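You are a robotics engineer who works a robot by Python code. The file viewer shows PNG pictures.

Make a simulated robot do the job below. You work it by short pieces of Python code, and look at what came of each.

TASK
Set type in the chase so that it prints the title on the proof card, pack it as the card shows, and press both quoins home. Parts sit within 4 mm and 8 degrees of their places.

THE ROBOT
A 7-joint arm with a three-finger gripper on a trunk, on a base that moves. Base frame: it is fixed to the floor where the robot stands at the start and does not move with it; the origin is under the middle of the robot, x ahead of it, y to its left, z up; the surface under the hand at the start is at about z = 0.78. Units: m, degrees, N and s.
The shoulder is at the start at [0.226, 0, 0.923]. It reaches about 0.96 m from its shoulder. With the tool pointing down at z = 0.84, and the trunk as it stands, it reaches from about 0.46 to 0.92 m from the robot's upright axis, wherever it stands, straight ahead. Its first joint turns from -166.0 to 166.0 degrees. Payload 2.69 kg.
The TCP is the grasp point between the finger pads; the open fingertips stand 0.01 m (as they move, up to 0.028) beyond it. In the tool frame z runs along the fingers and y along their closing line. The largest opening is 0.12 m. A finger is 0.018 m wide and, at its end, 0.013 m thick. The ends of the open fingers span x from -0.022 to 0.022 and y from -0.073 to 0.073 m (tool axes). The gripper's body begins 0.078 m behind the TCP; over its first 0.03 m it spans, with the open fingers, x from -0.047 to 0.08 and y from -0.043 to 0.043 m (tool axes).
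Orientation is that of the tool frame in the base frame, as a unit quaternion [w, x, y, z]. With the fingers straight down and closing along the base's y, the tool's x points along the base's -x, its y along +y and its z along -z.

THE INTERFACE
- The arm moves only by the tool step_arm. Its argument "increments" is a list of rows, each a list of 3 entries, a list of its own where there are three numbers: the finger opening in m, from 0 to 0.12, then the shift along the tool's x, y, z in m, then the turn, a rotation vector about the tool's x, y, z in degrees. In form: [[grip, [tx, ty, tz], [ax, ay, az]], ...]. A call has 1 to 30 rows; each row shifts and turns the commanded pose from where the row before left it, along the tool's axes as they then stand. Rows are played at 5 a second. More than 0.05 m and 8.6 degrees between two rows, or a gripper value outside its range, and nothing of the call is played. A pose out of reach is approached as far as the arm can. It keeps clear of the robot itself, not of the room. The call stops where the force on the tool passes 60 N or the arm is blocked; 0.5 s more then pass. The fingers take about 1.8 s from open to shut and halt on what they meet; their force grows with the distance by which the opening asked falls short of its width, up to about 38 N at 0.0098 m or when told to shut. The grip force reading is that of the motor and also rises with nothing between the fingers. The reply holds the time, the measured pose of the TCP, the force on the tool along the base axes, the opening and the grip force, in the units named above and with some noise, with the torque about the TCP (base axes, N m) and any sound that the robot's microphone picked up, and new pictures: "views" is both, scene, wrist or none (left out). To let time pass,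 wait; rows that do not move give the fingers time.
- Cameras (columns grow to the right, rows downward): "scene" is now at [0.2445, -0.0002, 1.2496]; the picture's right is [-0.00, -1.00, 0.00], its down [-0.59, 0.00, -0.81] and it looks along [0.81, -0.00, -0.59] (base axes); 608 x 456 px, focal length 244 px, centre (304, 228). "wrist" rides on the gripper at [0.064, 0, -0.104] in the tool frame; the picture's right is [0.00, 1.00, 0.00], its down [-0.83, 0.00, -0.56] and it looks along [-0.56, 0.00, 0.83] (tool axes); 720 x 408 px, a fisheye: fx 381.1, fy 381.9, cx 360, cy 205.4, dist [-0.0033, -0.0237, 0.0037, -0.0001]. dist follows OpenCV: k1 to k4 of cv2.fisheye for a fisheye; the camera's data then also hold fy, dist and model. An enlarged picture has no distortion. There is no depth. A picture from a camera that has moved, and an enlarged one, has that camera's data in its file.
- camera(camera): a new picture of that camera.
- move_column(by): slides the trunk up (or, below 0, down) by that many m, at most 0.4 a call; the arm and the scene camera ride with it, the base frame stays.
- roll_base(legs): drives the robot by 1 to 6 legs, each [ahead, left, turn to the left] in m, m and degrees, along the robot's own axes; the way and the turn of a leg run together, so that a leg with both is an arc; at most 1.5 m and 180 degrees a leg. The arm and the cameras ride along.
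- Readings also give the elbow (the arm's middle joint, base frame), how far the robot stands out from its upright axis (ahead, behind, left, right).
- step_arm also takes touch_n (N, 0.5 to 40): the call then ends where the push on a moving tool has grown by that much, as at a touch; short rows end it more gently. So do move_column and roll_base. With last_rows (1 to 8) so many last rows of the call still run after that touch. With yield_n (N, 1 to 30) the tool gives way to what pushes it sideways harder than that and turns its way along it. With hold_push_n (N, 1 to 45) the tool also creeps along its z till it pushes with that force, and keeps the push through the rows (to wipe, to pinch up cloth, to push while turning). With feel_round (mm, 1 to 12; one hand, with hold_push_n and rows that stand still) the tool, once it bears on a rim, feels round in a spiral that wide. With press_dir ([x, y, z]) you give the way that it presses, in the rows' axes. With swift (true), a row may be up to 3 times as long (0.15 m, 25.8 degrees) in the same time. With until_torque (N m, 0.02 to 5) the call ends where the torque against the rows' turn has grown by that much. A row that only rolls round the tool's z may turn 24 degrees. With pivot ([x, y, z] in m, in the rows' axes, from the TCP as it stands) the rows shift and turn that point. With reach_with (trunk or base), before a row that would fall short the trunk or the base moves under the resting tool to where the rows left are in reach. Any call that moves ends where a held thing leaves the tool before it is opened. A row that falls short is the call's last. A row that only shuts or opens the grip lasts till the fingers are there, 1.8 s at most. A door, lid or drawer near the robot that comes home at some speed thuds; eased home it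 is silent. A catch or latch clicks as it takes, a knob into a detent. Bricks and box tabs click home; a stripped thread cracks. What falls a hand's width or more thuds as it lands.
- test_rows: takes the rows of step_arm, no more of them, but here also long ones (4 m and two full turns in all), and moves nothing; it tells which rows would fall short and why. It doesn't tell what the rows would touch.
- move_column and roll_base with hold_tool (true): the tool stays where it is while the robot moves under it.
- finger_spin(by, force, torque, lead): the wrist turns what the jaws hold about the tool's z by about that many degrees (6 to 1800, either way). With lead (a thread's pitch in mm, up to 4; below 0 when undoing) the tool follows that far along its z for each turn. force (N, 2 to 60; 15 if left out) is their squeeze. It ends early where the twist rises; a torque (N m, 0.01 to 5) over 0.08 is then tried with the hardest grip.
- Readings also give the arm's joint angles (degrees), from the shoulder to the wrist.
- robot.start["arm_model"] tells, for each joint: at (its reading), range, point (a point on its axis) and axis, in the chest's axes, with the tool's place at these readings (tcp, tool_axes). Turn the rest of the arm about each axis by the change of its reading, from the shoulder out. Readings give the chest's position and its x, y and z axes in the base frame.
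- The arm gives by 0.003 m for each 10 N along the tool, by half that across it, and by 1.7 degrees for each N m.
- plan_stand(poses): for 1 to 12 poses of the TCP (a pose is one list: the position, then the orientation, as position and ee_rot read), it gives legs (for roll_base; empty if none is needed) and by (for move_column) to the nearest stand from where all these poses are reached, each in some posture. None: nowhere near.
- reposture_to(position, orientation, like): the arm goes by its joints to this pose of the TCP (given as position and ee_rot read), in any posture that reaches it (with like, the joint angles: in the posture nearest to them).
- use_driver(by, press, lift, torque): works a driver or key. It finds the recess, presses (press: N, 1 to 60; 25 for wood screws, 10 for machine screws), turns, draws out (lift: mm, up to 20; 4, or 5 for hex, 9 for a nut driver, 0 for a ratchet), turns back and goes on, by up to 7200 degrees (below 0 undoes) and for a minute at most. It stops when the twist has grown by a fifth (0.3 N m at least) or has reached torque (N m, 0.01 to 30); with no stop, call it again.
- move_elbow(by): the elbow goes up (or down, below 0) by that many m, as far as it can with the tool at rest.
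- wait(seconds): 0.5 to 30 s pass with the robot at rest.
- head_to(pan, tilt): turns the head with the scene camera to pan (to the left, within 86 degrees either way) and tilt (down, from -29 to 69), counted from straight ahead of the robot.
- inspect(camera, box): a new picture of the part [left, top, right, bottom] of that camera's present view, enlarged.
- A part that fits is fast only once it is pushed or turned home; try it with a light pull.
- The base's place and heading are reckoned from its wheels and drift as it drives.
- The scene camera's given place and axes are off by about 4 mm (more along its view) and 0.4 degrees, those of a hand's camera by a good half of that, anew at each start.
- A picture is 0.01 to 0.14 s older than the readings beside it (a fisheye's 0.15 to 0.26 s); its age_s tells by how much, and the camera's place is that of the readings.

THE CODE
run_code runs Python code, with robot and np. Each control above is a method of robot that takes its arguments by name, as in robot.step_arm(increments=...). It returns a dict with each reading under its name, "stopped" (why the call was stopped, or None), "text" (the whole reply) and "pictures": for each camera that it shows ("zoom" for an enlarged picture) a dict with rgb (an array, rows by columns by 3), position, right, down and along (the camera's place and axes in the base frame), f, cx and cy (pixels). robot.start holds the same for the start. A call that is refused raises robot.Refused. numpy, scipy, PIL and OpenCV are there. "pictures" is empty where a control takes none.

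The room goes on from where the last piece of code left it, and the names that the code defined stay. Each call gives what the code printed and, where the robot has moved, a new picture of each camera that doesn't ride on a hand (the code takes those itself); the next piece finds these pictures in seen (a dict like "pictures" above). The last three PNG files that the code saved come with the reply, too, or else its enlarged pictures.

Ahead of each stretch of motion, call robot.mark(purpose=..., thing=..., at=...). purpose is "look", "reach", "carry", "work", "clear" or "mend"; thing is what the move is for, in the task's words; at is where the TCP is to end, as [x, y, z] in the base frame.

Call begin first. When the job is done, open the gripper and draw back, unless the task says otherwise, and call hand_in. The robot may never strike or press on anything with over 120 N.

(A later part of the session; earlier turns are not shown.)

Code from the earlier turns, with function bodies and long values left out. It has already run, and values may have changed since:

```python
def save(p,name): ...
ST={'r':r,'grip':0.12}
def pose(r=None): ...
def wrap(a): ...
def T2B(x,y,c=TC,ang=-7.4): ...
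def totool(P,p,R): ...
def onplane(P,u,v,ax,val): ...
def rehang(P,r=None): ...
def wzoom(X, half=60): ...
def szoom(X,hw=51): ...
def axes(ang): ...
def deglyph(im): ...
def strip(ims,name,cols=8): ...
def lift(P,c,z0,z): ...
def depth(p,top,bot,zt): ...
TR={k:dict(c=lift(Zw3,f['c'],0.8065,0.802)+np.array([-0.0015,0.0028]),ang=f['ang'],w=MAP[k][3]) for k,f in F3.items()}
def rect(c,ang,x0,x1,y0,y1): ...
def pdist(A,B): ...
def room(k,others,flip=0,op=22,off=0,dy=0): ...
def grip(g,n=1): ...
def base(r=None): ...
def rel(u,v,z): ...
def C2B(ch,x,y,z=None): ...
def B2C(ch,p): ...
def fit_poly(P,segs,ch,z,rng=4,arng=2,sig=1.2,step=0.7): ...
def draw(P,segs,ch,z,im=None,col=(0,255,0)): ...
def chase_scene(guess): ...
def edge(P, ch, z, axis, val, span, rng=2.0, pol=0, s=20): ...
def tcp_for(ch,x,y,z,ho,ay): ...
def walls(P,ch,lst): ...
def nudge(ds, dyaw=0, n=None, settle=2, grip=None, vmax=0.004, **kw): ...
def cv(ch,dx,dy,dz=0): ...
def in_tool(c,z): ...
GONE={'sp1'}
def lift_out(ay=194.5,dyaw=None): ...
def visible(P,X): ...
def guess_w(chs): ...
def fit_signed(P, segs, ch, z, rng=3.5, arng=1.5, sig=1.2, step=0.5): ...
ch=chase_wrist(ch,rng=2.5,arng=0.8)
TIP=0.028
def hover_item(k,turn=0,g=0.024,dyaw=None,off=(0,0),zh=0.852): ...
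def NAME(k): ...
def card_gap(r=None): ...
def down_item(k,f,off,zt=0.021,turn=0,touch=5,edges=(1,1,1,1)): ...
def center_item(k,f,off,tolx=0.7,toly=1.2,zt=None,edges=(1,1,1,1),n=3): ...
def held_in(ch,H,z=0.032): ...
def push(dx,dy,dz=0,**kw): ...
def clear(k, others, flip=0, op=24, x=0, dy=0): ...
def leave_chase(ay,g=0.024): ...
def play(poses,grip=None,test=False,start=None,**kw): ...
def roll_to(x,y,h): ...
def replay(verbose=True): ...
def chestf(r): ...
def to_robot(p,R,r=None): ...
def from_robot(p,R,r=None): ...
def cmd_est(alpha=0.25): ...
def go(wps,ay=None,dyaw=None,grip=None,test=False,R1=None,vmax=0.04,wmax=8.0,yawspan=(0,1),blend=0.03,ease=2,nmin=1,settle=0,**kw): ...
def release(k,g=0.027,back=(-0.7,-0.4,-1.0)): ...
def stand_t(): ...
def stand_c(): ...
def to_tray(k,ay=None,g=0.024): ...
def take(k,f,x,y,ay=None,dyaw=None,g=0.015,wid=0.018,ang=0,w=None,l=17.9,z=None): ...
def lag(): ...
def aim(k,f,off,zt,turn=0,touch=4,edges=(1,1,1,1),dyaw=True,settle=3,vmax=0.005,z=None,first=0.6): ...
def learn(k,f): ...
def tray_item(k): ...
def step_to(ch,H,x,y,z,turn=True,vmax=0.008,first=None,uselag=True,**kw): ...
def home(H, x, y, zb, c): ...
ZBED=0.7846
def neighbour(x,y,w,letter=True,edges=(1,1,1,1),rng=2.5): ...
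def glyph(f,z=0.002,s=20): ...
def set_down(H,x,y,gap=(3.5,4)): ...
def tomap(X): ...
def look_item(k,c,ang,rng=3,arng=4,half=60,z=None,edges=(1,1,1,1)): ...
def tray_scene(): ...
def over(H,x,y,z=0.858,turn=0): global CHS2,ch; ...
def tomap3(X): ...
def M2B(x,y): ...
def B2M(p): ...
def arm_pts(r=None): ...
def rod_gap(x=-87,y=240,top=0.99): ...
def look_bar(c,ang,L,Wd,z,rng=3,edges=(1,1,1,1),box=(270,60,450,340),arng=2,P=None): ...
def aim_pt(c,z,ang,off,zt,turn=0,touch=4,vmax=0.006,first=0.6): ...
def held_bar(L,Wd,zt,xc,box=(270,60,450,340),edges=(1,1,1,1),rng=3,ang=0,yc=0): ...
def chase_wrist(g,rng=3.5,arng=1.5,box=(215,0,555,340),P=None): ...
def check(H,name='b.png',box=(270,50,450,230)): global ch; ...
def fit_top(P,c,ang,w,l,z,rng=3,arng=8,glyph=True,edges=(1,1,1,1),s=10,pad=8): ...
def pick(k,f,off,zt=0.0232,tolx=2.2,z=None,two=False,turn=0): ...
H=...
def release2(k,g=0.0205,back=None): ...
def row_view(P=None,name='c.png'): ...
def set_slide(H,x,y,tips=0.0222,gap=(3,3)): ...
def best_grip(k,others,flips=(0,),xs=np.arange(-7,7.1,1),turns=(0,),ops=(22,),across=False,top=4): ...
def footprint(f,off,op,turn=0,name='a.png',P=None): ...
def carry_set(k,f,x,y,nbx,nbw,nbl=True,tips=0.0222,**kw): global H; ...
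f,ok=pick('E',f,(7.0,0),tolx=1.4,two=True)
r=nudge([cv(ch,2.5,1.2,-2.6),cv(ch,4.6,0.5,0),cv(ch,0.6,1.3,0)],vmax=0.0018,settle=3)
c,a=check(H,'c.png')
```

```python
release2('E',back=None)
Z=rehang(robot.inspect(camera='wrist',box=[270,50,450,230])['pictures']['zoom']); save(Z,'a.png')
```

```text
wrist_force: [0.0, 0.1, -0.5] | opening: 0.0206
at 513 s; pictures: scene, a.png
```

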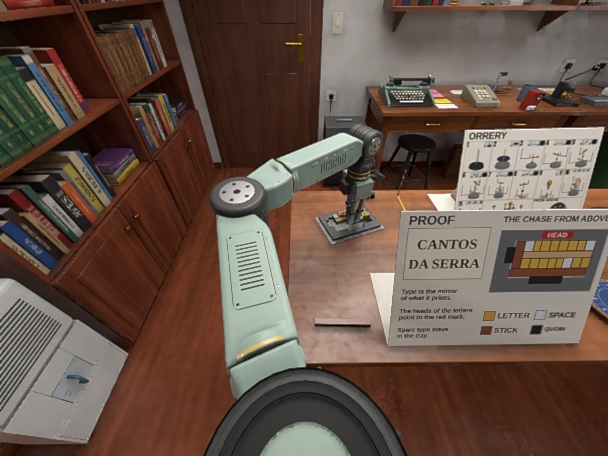

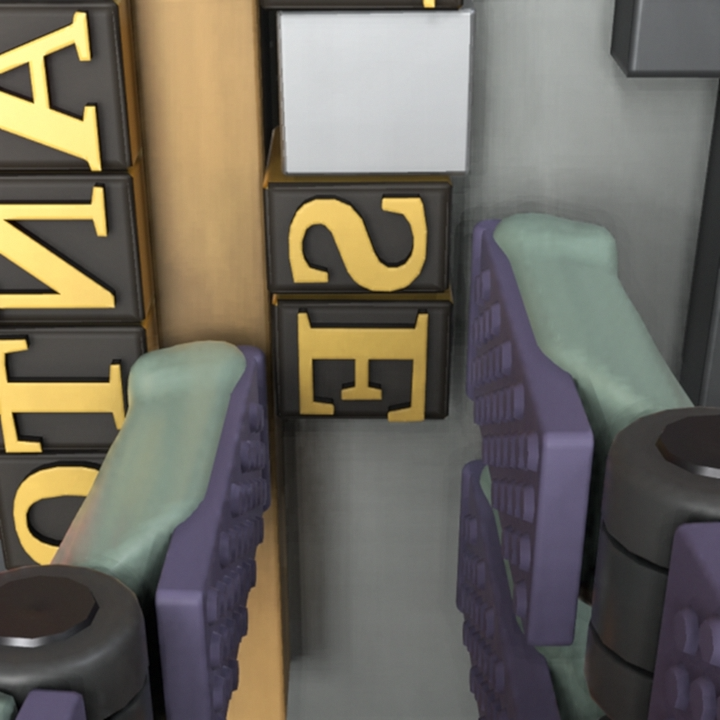

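```python
others=[k for k in TR if k not in GONE]; print(others)
best_grip('R1',others,flips=(0,180),ops=(22,),top=3)
best_grip('R1',others,flips=(0,),ops=(22,),top=3)
best_grip('A2',others,flips=(0,180),ops=(22,),top=3)
best_grip('A2',others,flips=(0,),ops=(22,),top=3)
for x in (-9,-8,-7,7,8,9):
    print(x,clear('R1',others,op=22,x=x),clear('A2',others,op=22,x=x))
```

```text
['B', 'R1', 'A2', 'M', 'H', 'G', 'F', 'P', 'U', 'R2']
   R1 2.0 {'flip': 180, 'turn': 0, 'op': 22, 'x': 5.0, 'dy': 0.0} [(2.2, 'thumb', 'B'), (10.9, 'thumb', 'M')]
   R1 2.0 {'flip': 180, 'turn': 0, 'op': 22, 'x': 6.0, 'dy': 0.0} [(2.8, 'thumb', 'B'), (9.9, 'thumb', 'M')]
   R1 2.0 {'flip': 180, 'turn': 0, 'op': 22, 'x': 7.0, 'dy': 0.0} [(3.5, 'thumb', 'B'), (8.9, 'thumb', 'M')]
   R1 -3.6 {'flip': 0, 'turn': 0, 'op': 22, 'x': -7.0, 'dy': 2.0} [(-3.6, 'B', 'B'), (-1.3, 'A', 'M')]
   R1 -4.0 {'flip': 0, 'turn': 0, 'op': 22, 'x': -7.0, 'dy': 1.5} [(-4.0, 'B', 'B'), (-1.6, 'A', 'M')]
   R1 -4.3 {'flip': 0, 'turn': 0, 'op': 22, 'x': -6.0, 'dy': 2.0} [(-4.3, 'B', 'B'), (-0.5, 'A', 'M')]
   A2 0.1 {'flip': 0, 'turn': 0, 'op': 22, 'x': -7.0, 'dy': -1.5} [(0.1, 'thumb', 'M'), (21.6, 'thumb', 'R1')]
   A2 0.1 {'flip': 0, 'turn': 0, 'op': 22, 'x': -6.0, 'dy': -1.5} [(0.1, 'thumb', 'M'), (22.4, 'thumb', 'R1')]
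   A2 0.1 {'flip': 180, 'turn': 0, 'op': 22, 'x': -7.0, 'dy': 1.5} [(0.1, 'A', 'M'), (0.1, 'B', 'M')]
   A2 0.1 {'flip': 0, 'turn': 0, 'op': 22, 'x': -7.0, 'dy': -1.5} [(0.1, 'thumb', 'M'), (21.6, 'thumb', 'R1')]
   A2 0.1 {'flip': 0, 'turn': 0, 'op': 22, 'x': -6.0, 'dy': -1.5} [(0.1, 'thumb', 'M'), (22.4, 'thumb', 'R1')]
   A2 0.0 {'flip': 0, 'turn': 0, 'op': 22, 'x': -7.0, 'dy': -2.0} [(0.6, 'thumb', 'M'), (21.9, 'thumb', 'R1')]
-9 [(-4.1, 'A', 'M'), (-3.8, 'B', 'B')] [(-1.4, 'thumb', 'M'), (19.1, 'thumb', 'R1')]
-8 [(-4.5, 'B', 'B'), (-3.3, 'A', 'M')] [(-1.4, 'thumb', 'M'), (19.9, 'thumb', 'R1')]
-7 [(-5.1, 'B', 'B'), (-2.5, 'A', 'M')] [(-1.4, 'thumb', 'M'), (20.6, 'thumb', 'R1')]
7 [(-6.4, 'B', 'B'), (2.8, 'A', 'B')] [(-1.6, 'thumb', 'M'), (31.8, 'thumb', 'R1')]
8 [(-6.1, 'B', 'B'), (2.2, 'A', 'B')] [(-1.6, 'thumb', 'M'), (32.6, 'thumb', 'R1')]
9 [(-5.4, 'B', 'B'), (1.5, 'A', 'B')] [(-1.6, 'thumb', 'M'), (33.4, 'B', 'M')]
at 513 s; pictures: none, as the robot has not moved
```

```python
P=to_tray('R2',g=0.025)
f=hover_item('R2',off=(2.5,0),g=0.025,zh=0.845); learn('R2',f)
```

```text
stopped: None | position: [0.7858, -0.0345, 1.1145] | joint angles: [-32.8, 112.9, 62.6, 90.6, 64.3, 114.7, 87.3]
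stopped: None | robot x, y, heading: [-0.0279, -0.5636, -14.6]
tray match 0.61 shift [-105.5277  -18.2469] turn -6.25
stopped: None | position: [0.4016, -0.9465, 0.8448] | wrist_force: [0.6, -0.7, 0.2] | opening: 0.0245 | joint angles: [-21.3, 100.4, 87.1, 125.7, 79.8, 86.0, 51.1]
R2 in tool [ 0.6   0.31 41.3 ] yaw off -0.39 size 14.92 17.91 score 19.3
map error [0.7 0.9]
at 527 s; pictures: scene, c.png, b.png, a.png
```

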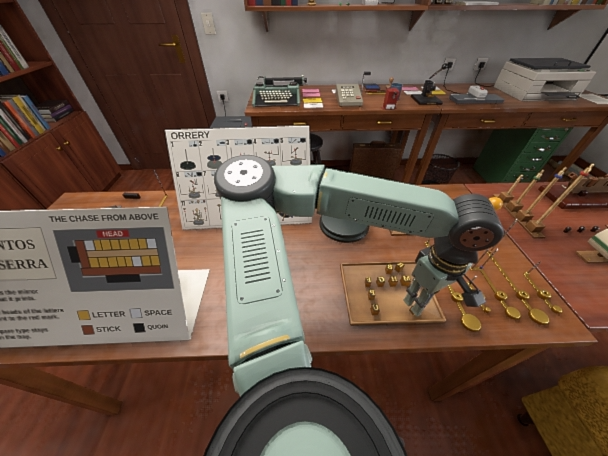

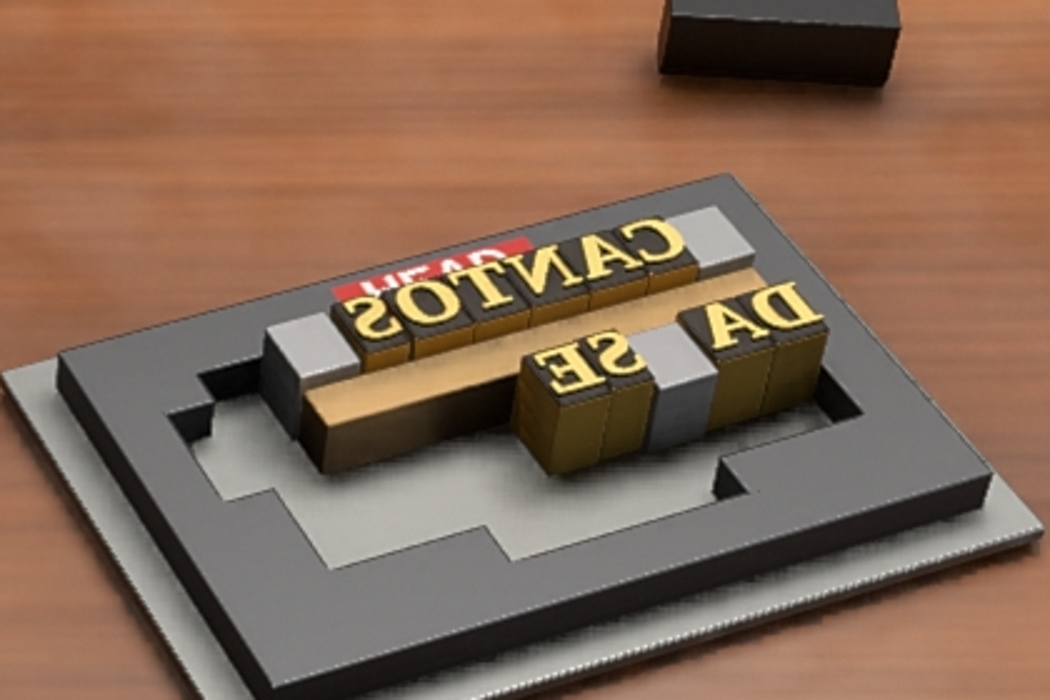

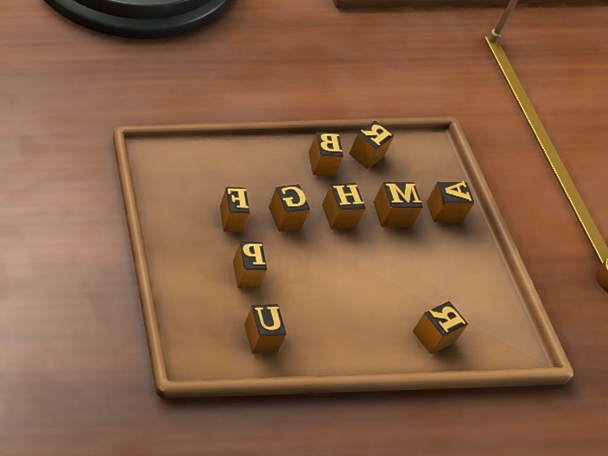

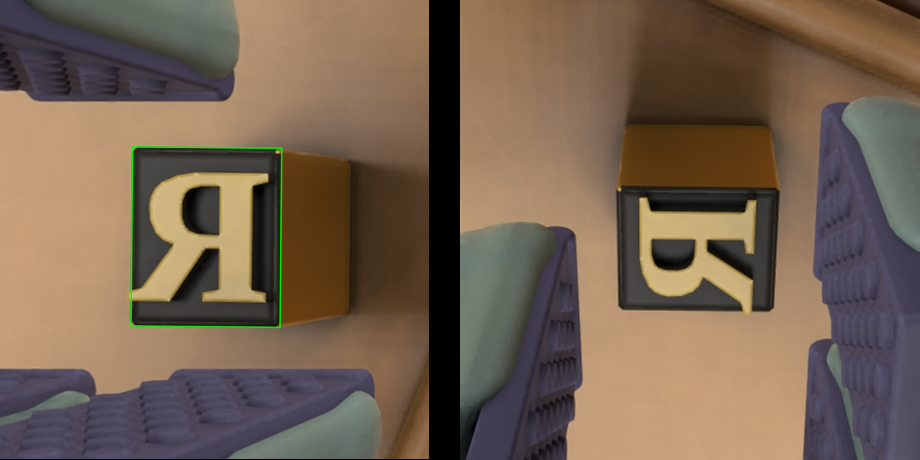

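```python
def set_slide(H,x,y,tips=0.0222,gap=(3,3),first=None):
    zz=ZBED+TIP+tips
    step_to(ch,H,x-gap[0],y-gap[1],zz+0.0,touch_n=3,first=first); c,a=check(H,'c.png')
    if c[0]<x+0.3 and c[1]<y+0.5 and not ST['r']['stopped']:
        now=pose()[0][2]-ch['dz']; home(H,x-0.35,y-0.3,now+0.6*(zz-now),c); c,a=check(H,'a.png')
    return c
def carry_set(k,f,x,y,nbx,nbw,nbl=True,tips=0.0222,**kw):
    global H
    H=take(k,f,x,y,**kw)
    if not(H and H.get('ok')): return
    if abs(H['dang'])<1.2: H['dang']=0.0
    if k[:2]=='sp': H['h']=0.0187
    c,a=over(H,x-6.5,y-3.5,z=0.858)
    if c is None: return
    nb=neighbour(nbx,y,nbw,letter=nbl); strip([nb['im']],'b.png'); e=max(0,nbx-nb['xy'][0])
    if -2.6<nb['xy'][0]-nbx<1.2 and -2.5<nb['xy'][1]-y<1: return set_slide(H,x-min(e,0.6),y,tips=tips,gap=(3+e,3),first=0.1 if c[0]>x-e-2 else None)
f,ok=pick('R2',f,(2.5,0)); print(ok)
if ok: c=carry_set('R2',f,-75.5,-39,-61.5,13,tips=0.0215); print(c)
```

```text
asked [-1.9  0.3 18.1] lag [-0.5 -0.7 -0.1] None [0.3, 0.5, 0.3]
R2 in tool [ 4.41 -0.49 22.42] yaw off -0.39 size 14.9 17.8 score 19.6
True
wrist_force: [-1.2, -0.2, 0.9] | opening: 0.018 | grasp_force: 11.4
stopped: None | position: [0.5754, -0.8657, 1.1151] | opening: 0.018 | grasp_force: 11.0 | joint angles: [-35.9, 119.4, 68.4, 90.5, 58.7, 108.4, 0.8]
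held R2 at [ 4.55 -0.05] turned 0.77 size 14.8 18.01 score 17.0 zt 22.4
stopped: None | opening: 0.018 | robot x, y, heading: [0.1734, 0.2361, -14.2]
scene chase [ 0.9786 -0.1465] 8.09 4.3
stopped: None | position: [0.9214, -0.0655, 0.8553] | wrist_force: [-1.0, -0.2, -0.5] | joint angles: [-31.2, 98.6, 90.7, 83.5, 81.5, 90.4, 15.3]
chase [ 0.9767 -0.1445] 8.1 moved [ 1.08  0.21 -0.3 ] dz 0.4 score 4.0 53
held centre in the chase [-81.52 -43.53] turned 0.01 tilt [-0.01  0.16] z 0.8553
neighbour at [-61.27 -39.2 ] turned 0.0 size 13.2 17.9
lag [0.5 1.8 2. ] stopped None | force right, head, up [-0.4  0.1 -0.9]
chase [ 0.9753 -0.1444] 8.12 moved [ 0.87 -1.61  0.63] dz -1.2 score 3.72 52
held centre in the chase [-76.64 -41.75] turned -0.01 tilt [-0.01  0.16] z 0.834
   bottom over bed 7.6 tips over bed 22.6
force right, head, up [-0.5 -0.6 -0.5]
chase [ 0.9753 -0.1438] 8.11 moved [-1.46  0.24 -0.21] dz 0.8 score 4.02 57
held centre in the chase [-76.03 -39.2 ] turned 0.01 tilt [-0.01  0.16] z 0.8358
   bottom over bed 7.4 tips over bed 22.4
[-76.0279 -39.2028]
at 545 s; pictures: scene, b.png, c.png, a.png
```

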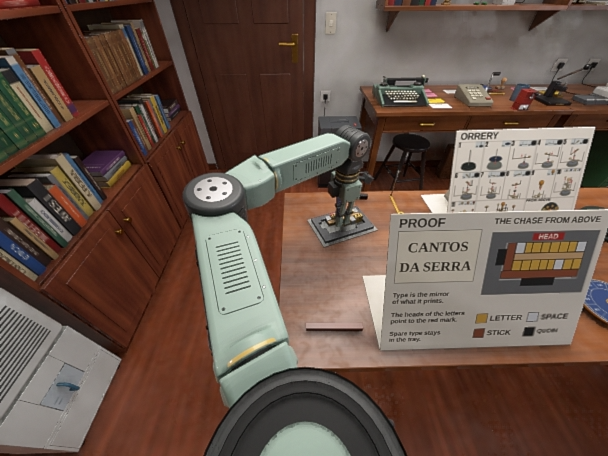

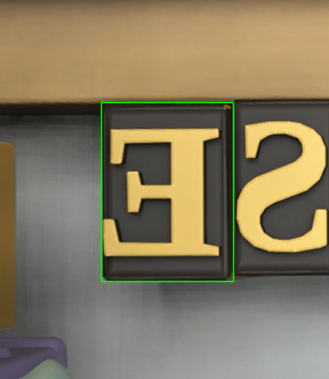

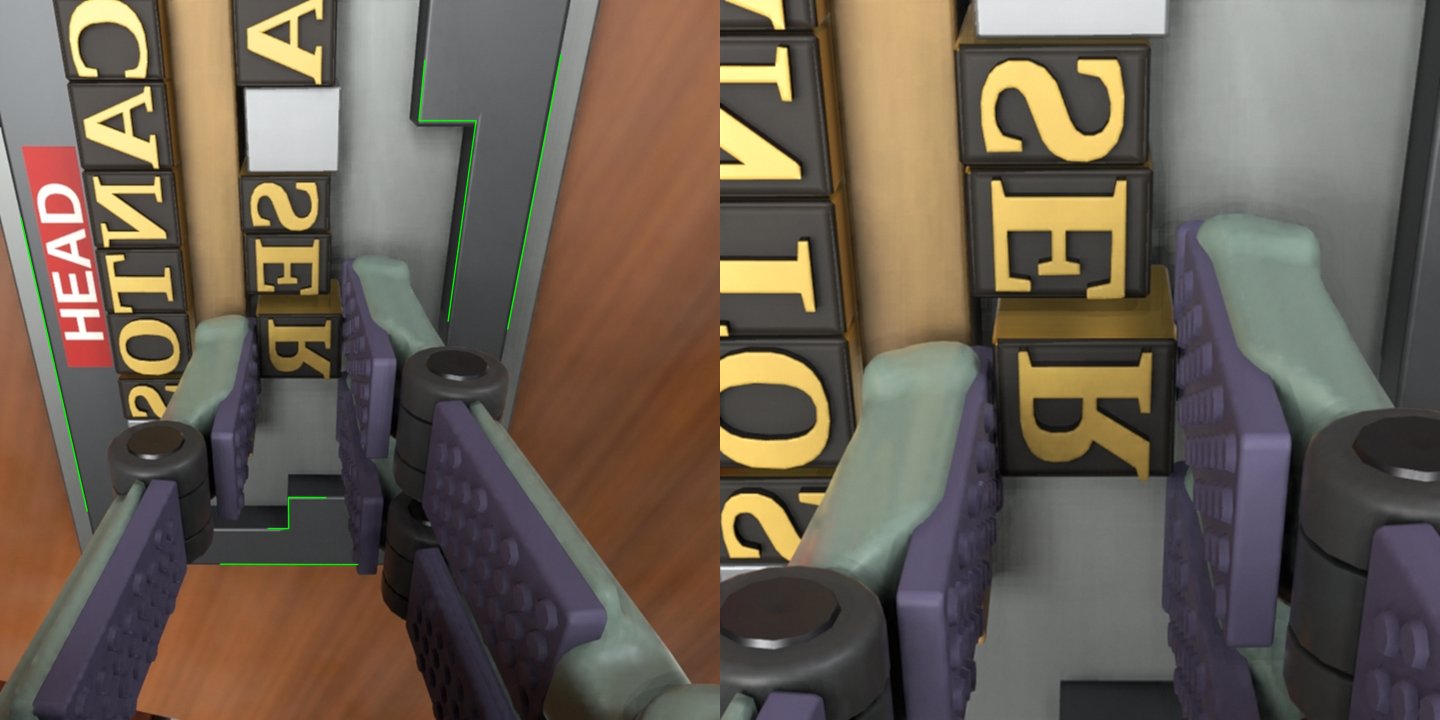

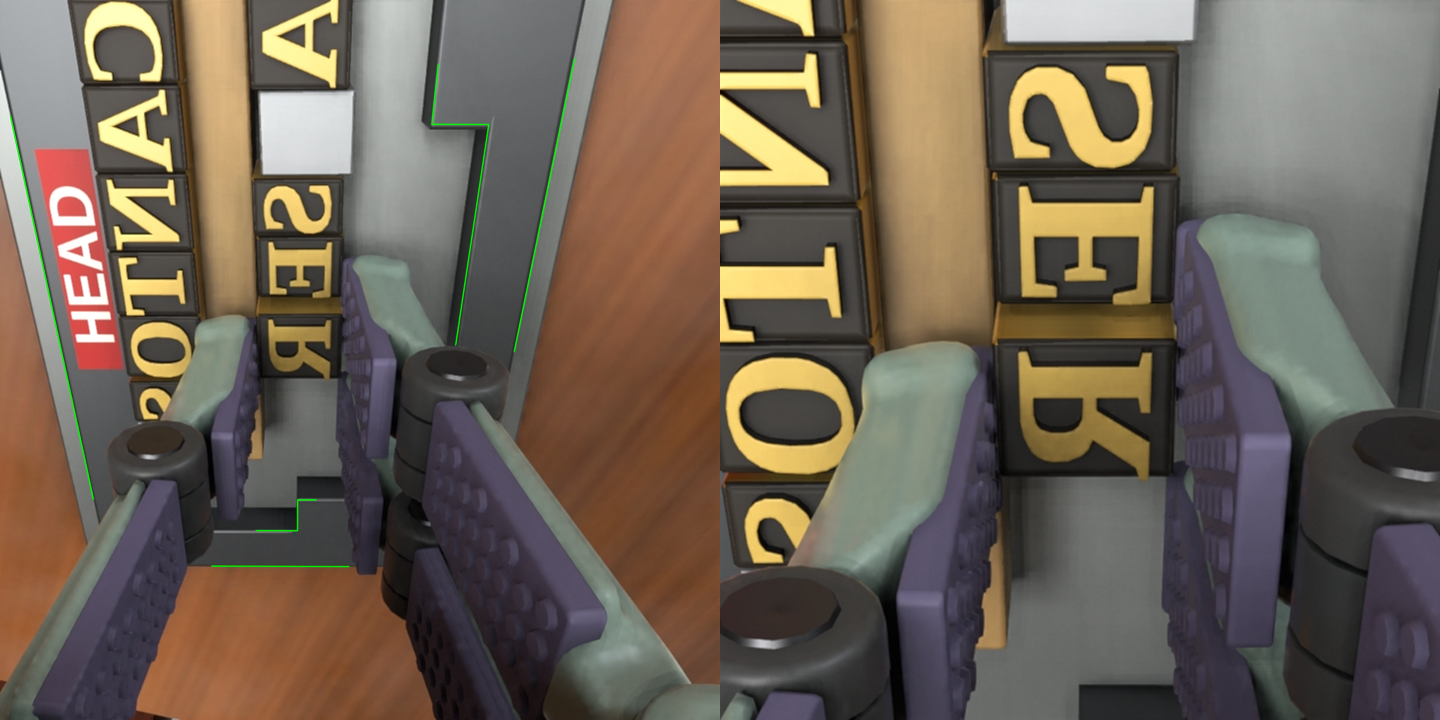

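```python
release2('R2',back=(0,0,-1.8))
Z=rehang(robot.inspect(camera='wrist',box=[270,50,450,230])['pictures']['zoom']); save(Z,'a.png')
print(B2M(tray_item('R1')[0]) if False else '')
```

```text
wrist_force: [-1.3, -0.6, -0.8] | opening: 0.0205
at 546 s; pictures: scene, a.png
```

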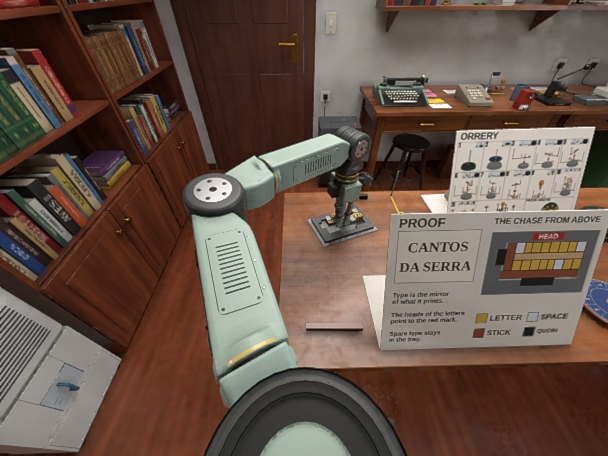

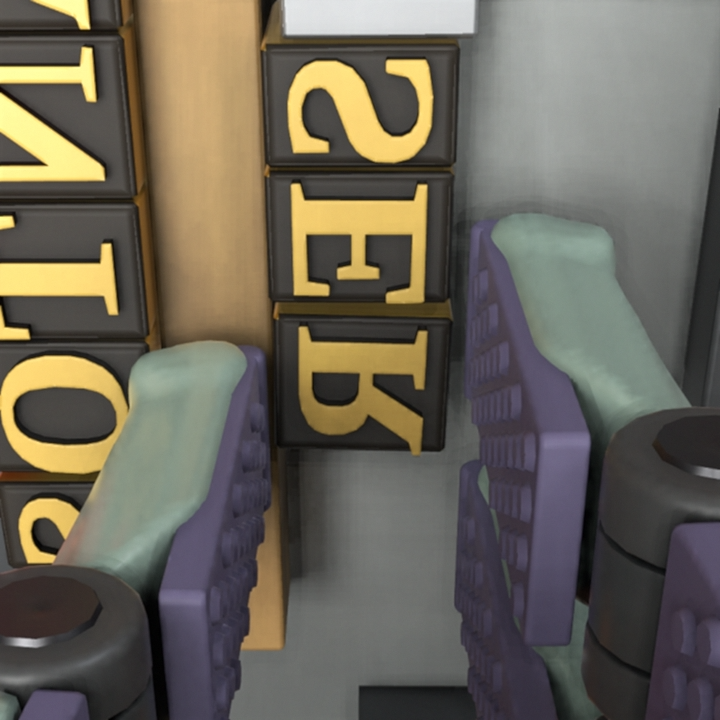

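```python
r=ST['r']; print(r["joints allow a turn about the tool's z of"], r['joint angles'], robot.start['arm_model'][-1] if isinstance(robot.start['arm_model'],list) else [ (k,v) for k,v in robot.start['arm_model'].items() if k!='joints'][:0])
am=robot.start['arm_model']; print(str(am)[-900:])
t=robot.test_rows(increments=[[0.02,[0,0,-0.03],[0,0,-90]],[0.02,[0,-0.02,0.03],[0,0,-90]]]); print(t['text'])
print(B2M(tray_item('R1')[0]), tray_item('R1')[1])
```

```text
[150.0, -190.0] [-30.3, 97.0, 92.2, 82.2, 82.8, 88.8, 15.8] []
{'at': [-47.49, 112.27, 52.08, 107.8, 53.78, 115.16, 103.61], 'range': [[-164.0, 164.0], [-66.0, 124.0], [-147.0, 147.0], [2.0, 147.0], [-164.0, 164.0], [-115.0, 115.0], [-172.0, 172.0]], 'point': [[0.1, 0.0, 0.1], [0.1, 0.0, 0.0], [0.1675, 0.0737, 0.0409], [0.3401, 0.2207, 0.1565], [0.3902, 0.1347, 0.2244], [0.4422, -0.0806, 0.3286], [0.4422, -0.0807, 0.2586]], 'axis': [[0.0, 0.0, -1.0], [0.7371, -0.6758, 0.0], [0.6254, 0.6822, 0.3789], [0.655, -0.195, -0.73], [0.2126, -0.8796, 0.4256], [0.972, 0.2349, -0.0001], [0.0001, -0.0005, -1.0]], 'slides': [False, False, False, False, False, False, False], 'tcp': [0.4422, -0.0807, 0.0932], 'tool_axes': [[-1.0, 0.0005, -0.0001], [0.0005, 1.0, -0.0005], [0.0001, -0.0005, -1.0]]}
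every row is in reach
[40.7 64.5] -67.849983399882
at 546 s; pictures: scene
```

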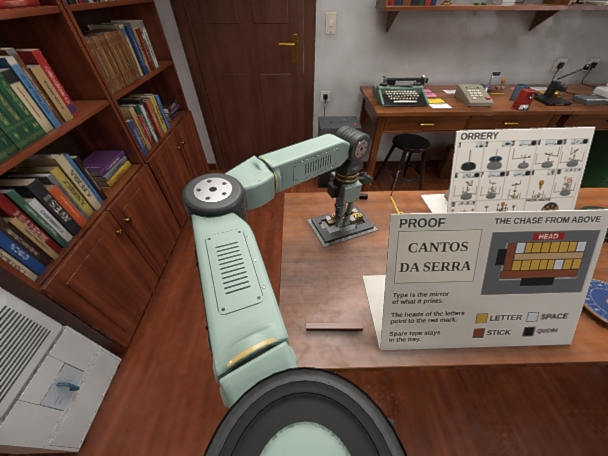

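```python
P=to_tray('R1',ay=tray_item('R1')[1]+360,g=0.0225)
f=hover_item('R1',turn=180,off=(6.5,0),g=0.0225,zh=0.843); learn('R1',f); footprint(f,(6.5,0),22.5,turn=180,name='b.png'); print(rod_gap(),rod_gap(160,165,0.93))
```

```text
stopped: None | position: [0.7779, -0.0593, 1.1135] | joint angles: [-36.9, 120.1, 68.6, 91.7, 57.9, 107.4, -102.1]
stopped: None | robot x, y, heading: [-0.037, -0.5853, -15.0]
tray match 0.59 shift [-118.3941  -24.2847] turn -6.75
stopped: None | position: [0.4998, -0.9822, 0.8424] | wrist_force: [-0.6, 0.7, -0.2] | opening: 0.0221 | joint angles: [-24.3, 101.8, 91.4, 111.0, 79.4, 84.6, -122.9]
R1 in tool [ 5.72  1.08 38.91] yaw off -179.31 size 14.88 17.91 score 15.3
map error [-1.3 -1.3]
0.223 0.157
at 560 s; pictures: scene, c.png, a.png, b.png
```

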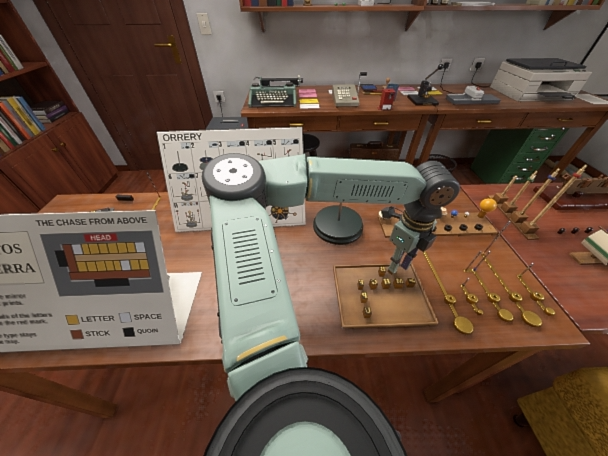

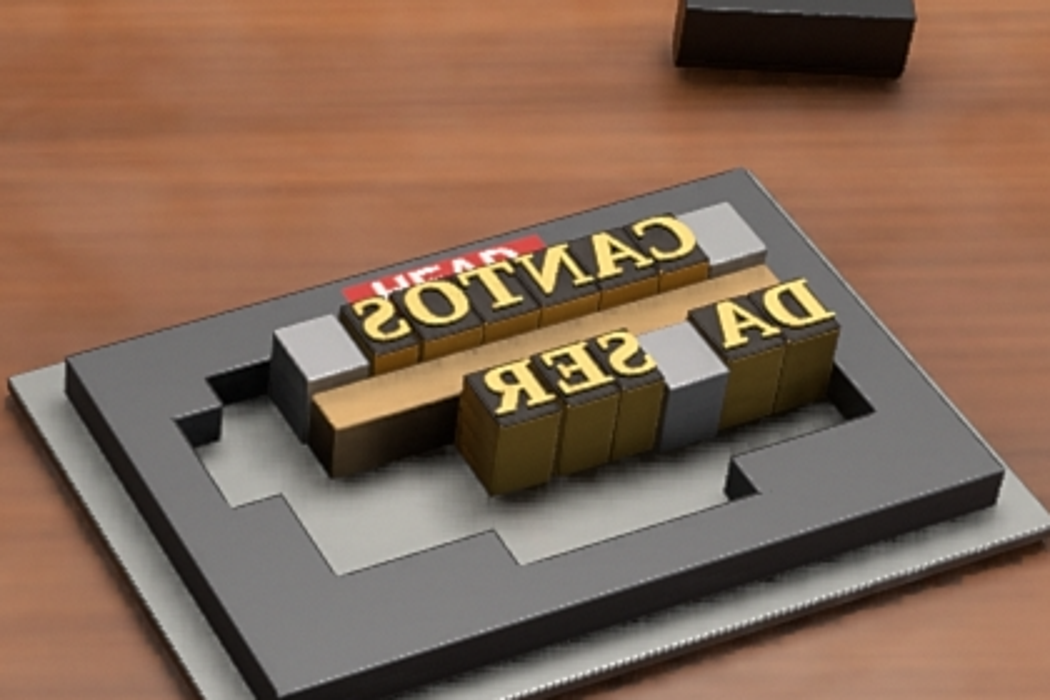

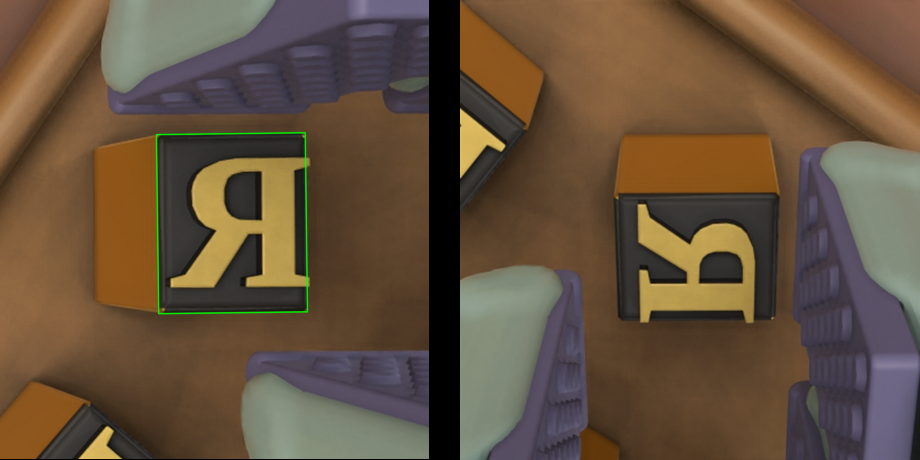

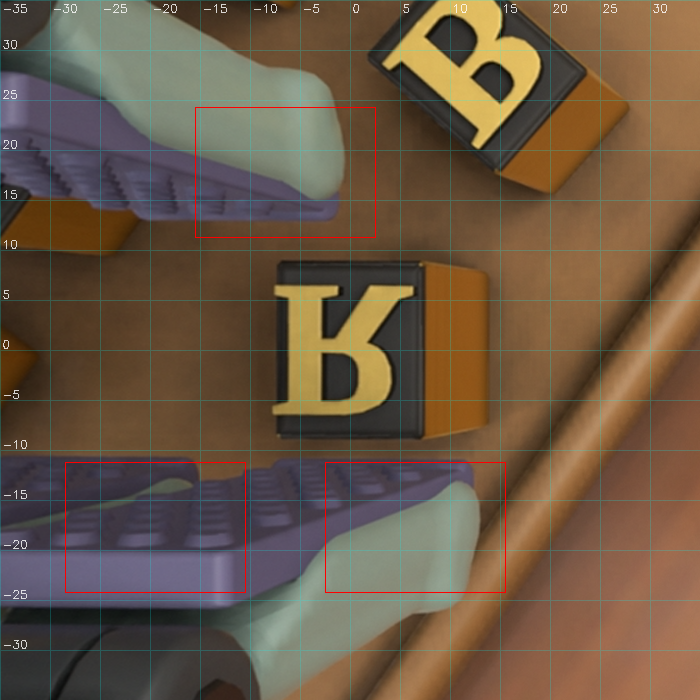

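```python
f,ok=pick('R1',f,(6.0,0),tolx=1.8,turn=180); print(ok)
```

```text
asked [-0.3  1.1 15.7] lag [ 0.5  0.4 -0.4] None [0.2, 0.0, -0.1]
R1 in tool [ 5.37  0.17 22.6 ] yaw off -179.78 size 14.71 17.8 score 15.3
True
at 562 s; pictures: scene, a.png
```

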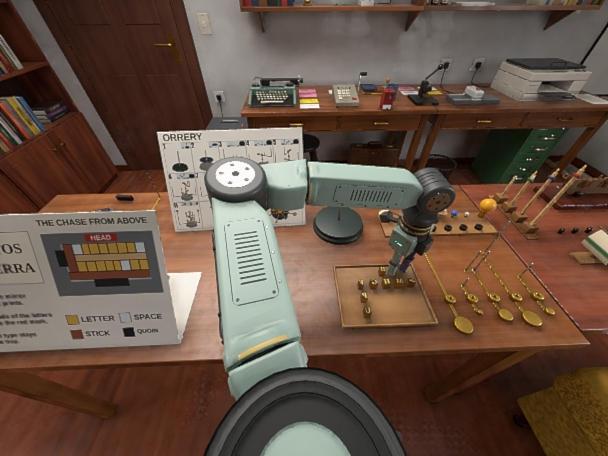

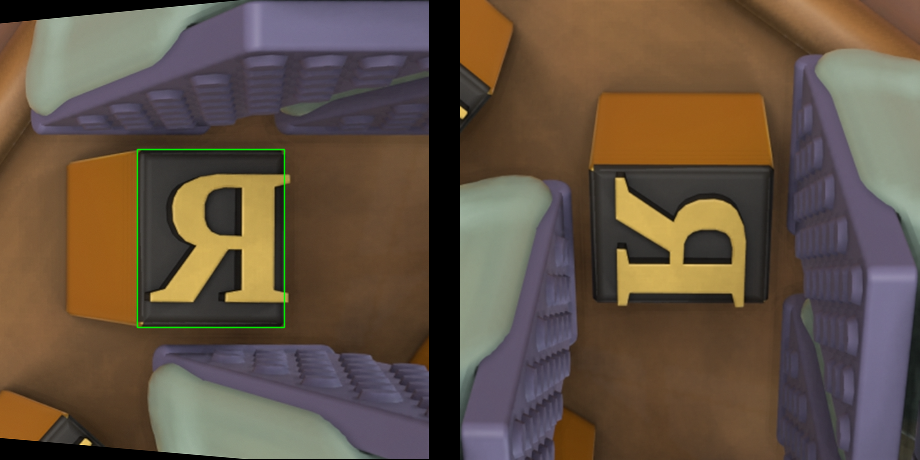

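```python
H=take('R1',f,-90.5,-39,ay=335)
if H and H.get('ok'):
    if abs(H['dang'])<1.2: H['dang']=0.0
    c,a=over(H,-90.5-6.5,-39-2.5,z=0.858,turn=180)
    nb=neighbour(-75.5,-39,15); strip([nb['im']],'b.png')
```

```text
wrist_force: [1.2, -0.2, 0.0] | opening: 0.0179 | grasp_force: 8.8
stopped: None | position: [0.5636, -0.8918, 1.1144] | opening: 0.0179 | grasp_force: 9.1 | joint angles: [-36.7, 120.1, 68.8, 91.0, 58.0, 107.6, -145.3]
held R1 at [5.4 0. ] turned 0.0 size 14.8 17.9 score 16.1 zt 22.6
stopped: None | opening: 0.0179 | robot x, y, heading: [0.1792, 0.2373, -15.3]
scene chase [ 0.9758 -0.153 ] 7.65 4.3
stopped: None | position: [0.9186, -0.0666, 0.8567] | wrist_force: [-0.4, -0.1, 0.7] | joint angles: [-32.7, 102.4, 94.5, 84.7, 77.1, 86.7, -164.4]
chase [ 0.9737 -0.1507] 7.75 moved [ 1.01 -0.13 -0.12] dz -0.8 score 4.1 74
held centre in the chase [-96.2  -43.35] turned -0.05 tilt [-0.16 -0.01] z 0.8567
neighbour at [-75.4  -40.94] turned 0.9 size 15.65 17.44
at 575 s; pictures: scene, c.png, a.png, b.png
```

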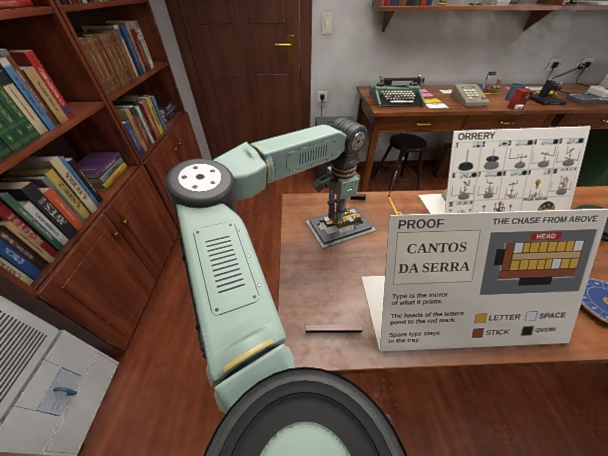

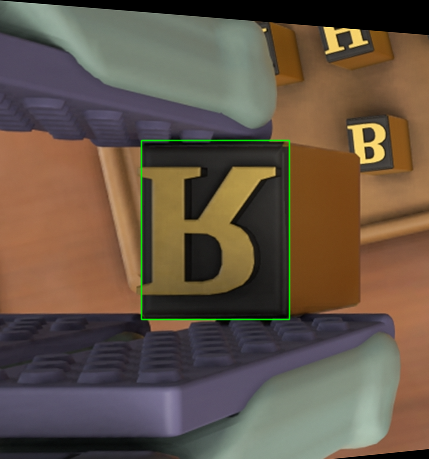

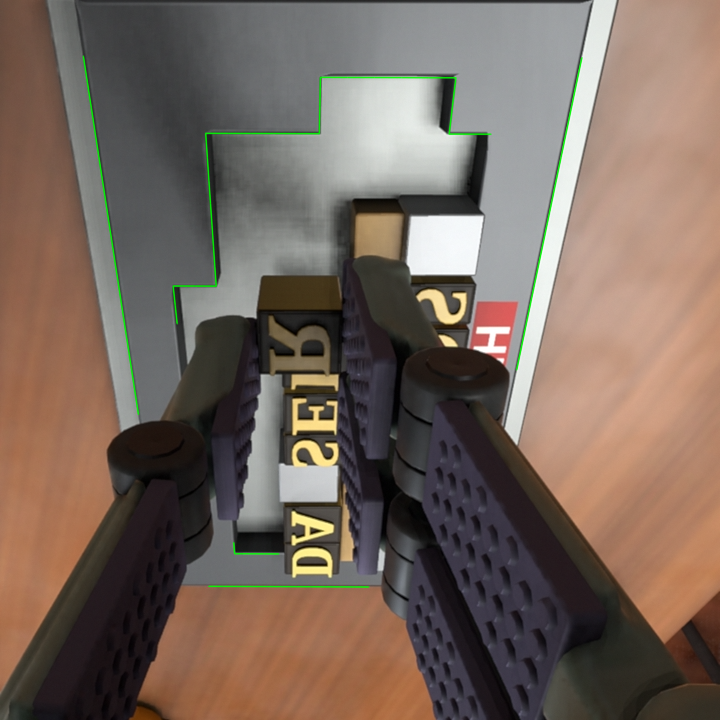

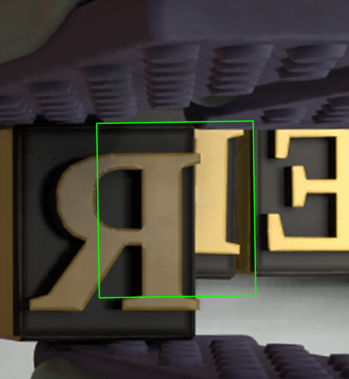

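```python
step_to(ch,H,-95.0,-41.5,ZBED+TIP+0.0255,touch_n=3); c,a=check(H,'c.png',box=(250,110,450,310))
```

```text
lag [1.  1.8 1. ] stopped None | force right, head, up [ 0.2  0.8 -0.4]
chase [ 0.974  -0.1504] 7.89 moved [-0.04  0.15  0.07] dz 0.4 score 4.1 79
held centre in the chase [-95.46 -42.  ] turned -0.19 tilt [-0.16 -0.01] z 0.8393
   bottom over bed 11.1 tips over bed 26.3
at 576 s; pictures: scene, c.png
```

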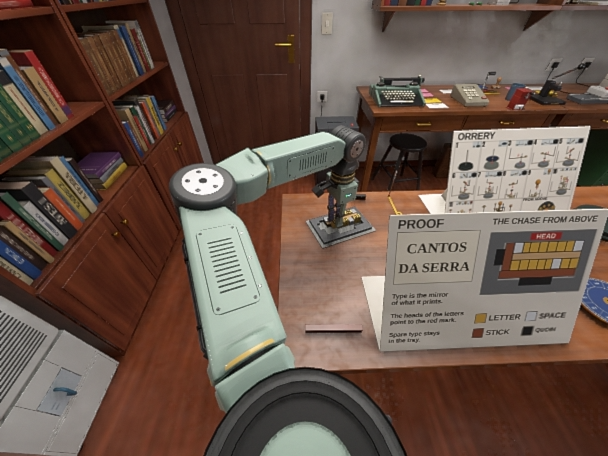

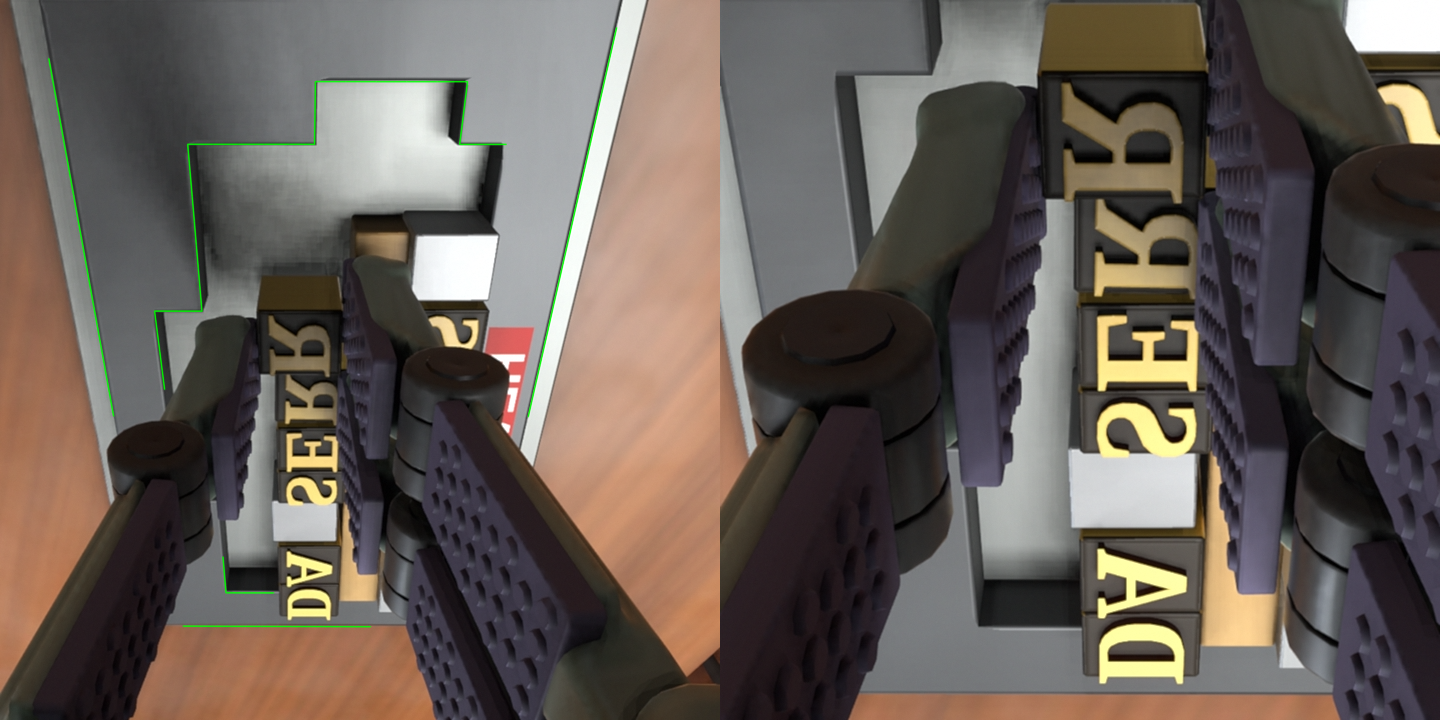

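```python
r=nudge([cv(ch,1.4,2.7,-2.0),cv(ch,3.2,0,-2.0)],vmax=0.0018,settle=3); print(r['stopped'],r['wrist_force']); c,a=check(H,'c.png',box=(250,110,450,310))
```

```text
None [0.1, 0.4, 0.9]
chase [ 0.9747 -0.1508] 7.88 moved [0.32 0.65 0.05] dz -0.8 score 4.16 80
held centre in the chase [-92.19 -38.74] turned -0.17 tilt [-0.16 -0.01] z 0.8335
   bottom over bed 6.5 tips over bed 21.7
at 578 s; pictures: scene, c.png
```

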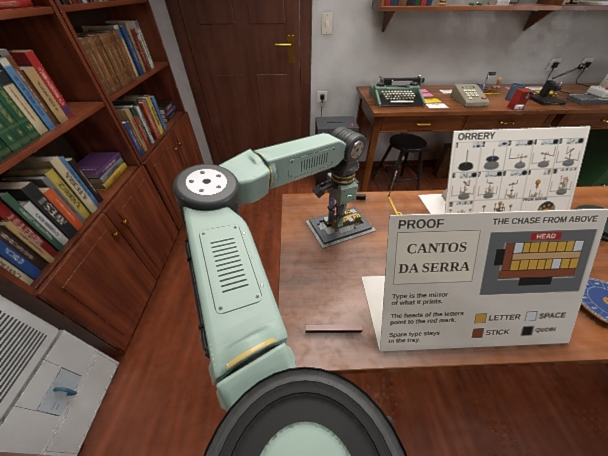

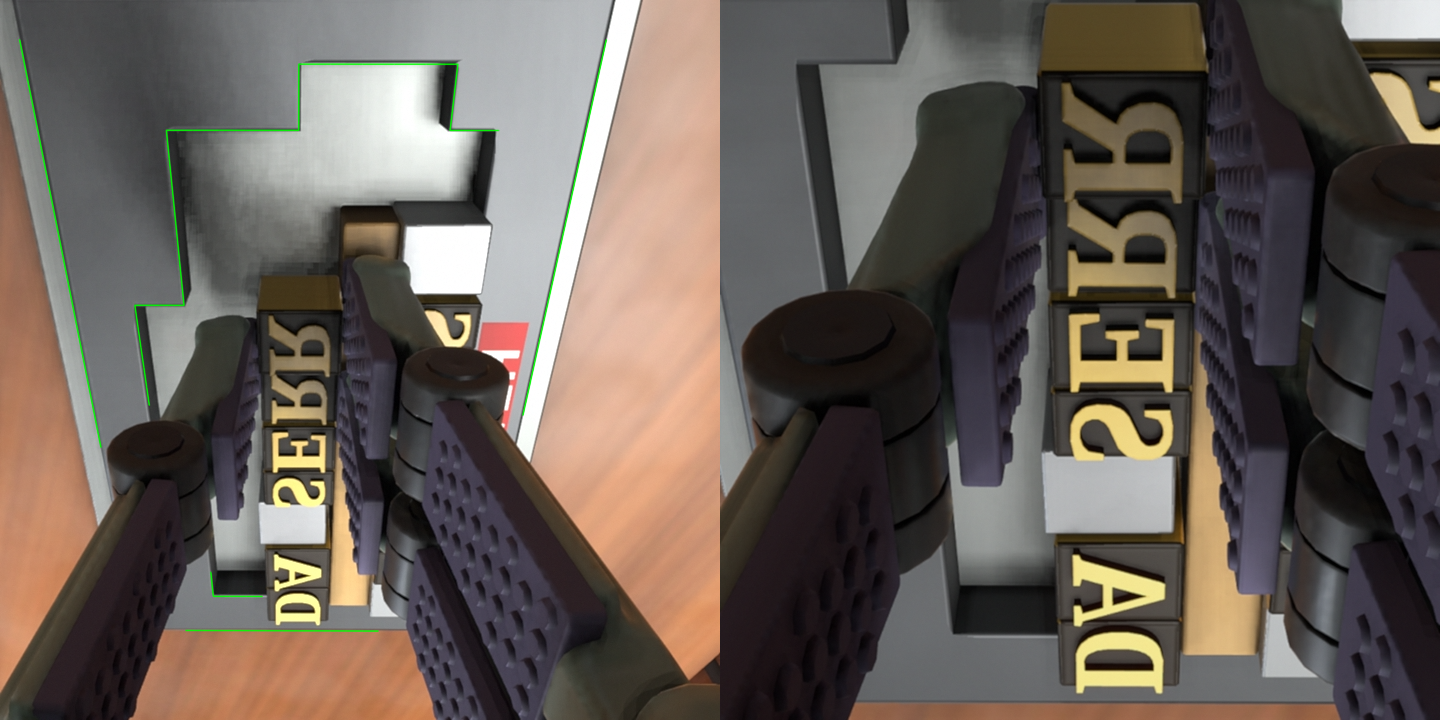

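```python
release2('R1',back=(0.8,-0.25,-0.6))
Z=rehang(robot.inspect(camera='wrist',box=[250,110,450,310])['pictures']['zoom']); save(Z,'a.png')
others=[k for k in TR if k not in GONE]
best_grip('A2',others,flips=(0,),turns=(90,-90),ops=(19,20),top=4); print(tray_item('A2'))
```

```text
wrist_force: [-0.7, 0.3, 0.7] | opening: 0.0206
   A2 2.5 {'flip': 0, 'turn': 90, 'op': 20, 'x': -7.0, 'dy': 0.0} [(2.9, 'A', 'M'), (6.4, 'thumb', 'M')]
   A2 2.5 {'flip': 0, 'turn': 90, 'op': 20, 'x': -6.0, 'dy': 0.0} [(2.9, 'A', 'M'), (7.4, 'thumb', 'M')]
   A2 2.5 {'flip': 0, 'turn': 90, 'op': 20, 'x': -5.0, 'dy': 0.0} [(2.9, 'A', 'M'), (8.4, 'thumb', 'M')]
   A2 2.5 {'flip': 0, 'turn': 90, 'op': 20, 'x': -4.0, 'dy': 0.0} [(2.9, 'A', 'M'), (9.4, 'thumb', 'M')]
(array([ 0.4564, -1.0039]), np.float64(74.52526300614463))
at 579 s; pictures: scene, a.png
```

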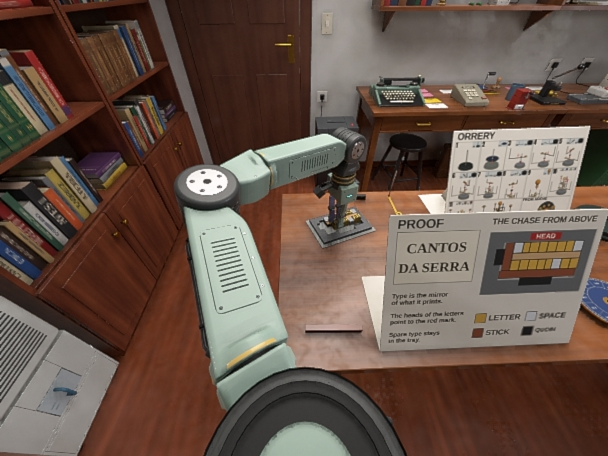

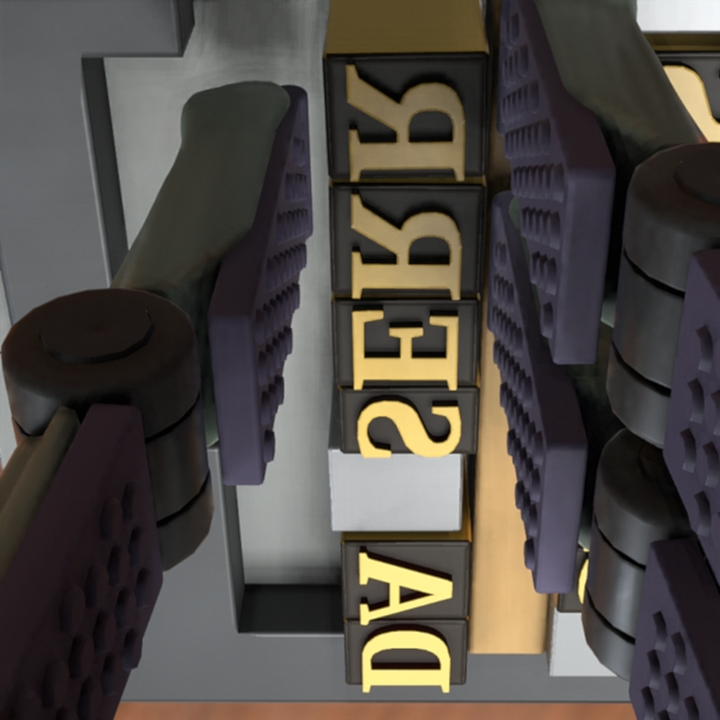

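```python
P=to_tray('A2',g=0.0215)
f=hover_item('A2',off=(1.5,-1.0),g=0.0215,zh=0.843); learn('A2',f); footprint(f,(1.5,-1.0),21.5,name='b.png'); print(rod_gap(),rod_gap(160,165,0.93))
```

```text
stopped: None | position: [0.7777, -0.072, 1.1138] | joint angles: [-33.5, 114.6, 64.0, 91.0, 63.2, 112.9, -68.6]
stopped: None | robot x, y, heading: [-0.0363, -0.5851, -13.9]
tray match 0.54 shift [-125.9855  -19.7162] turn -7.25
stopped: None | position: [0.4483, -0.9985, 0.8429] | wrist_force: [0.6, -0.4, 0.8] | opening: 0.0207 | joint angles: [-18.1, 100.5, 89.2, 114.5, 80.2, 86.6, -94.0]
A2 in tool [-2.92  1.14 39.39] yaw off 0.73 size 14.84 17.89 score 14.1
map error [-2.8  0.6]
0.238 0.167
at 593 s; pictures: scene, c.png, a.png, b.png
```

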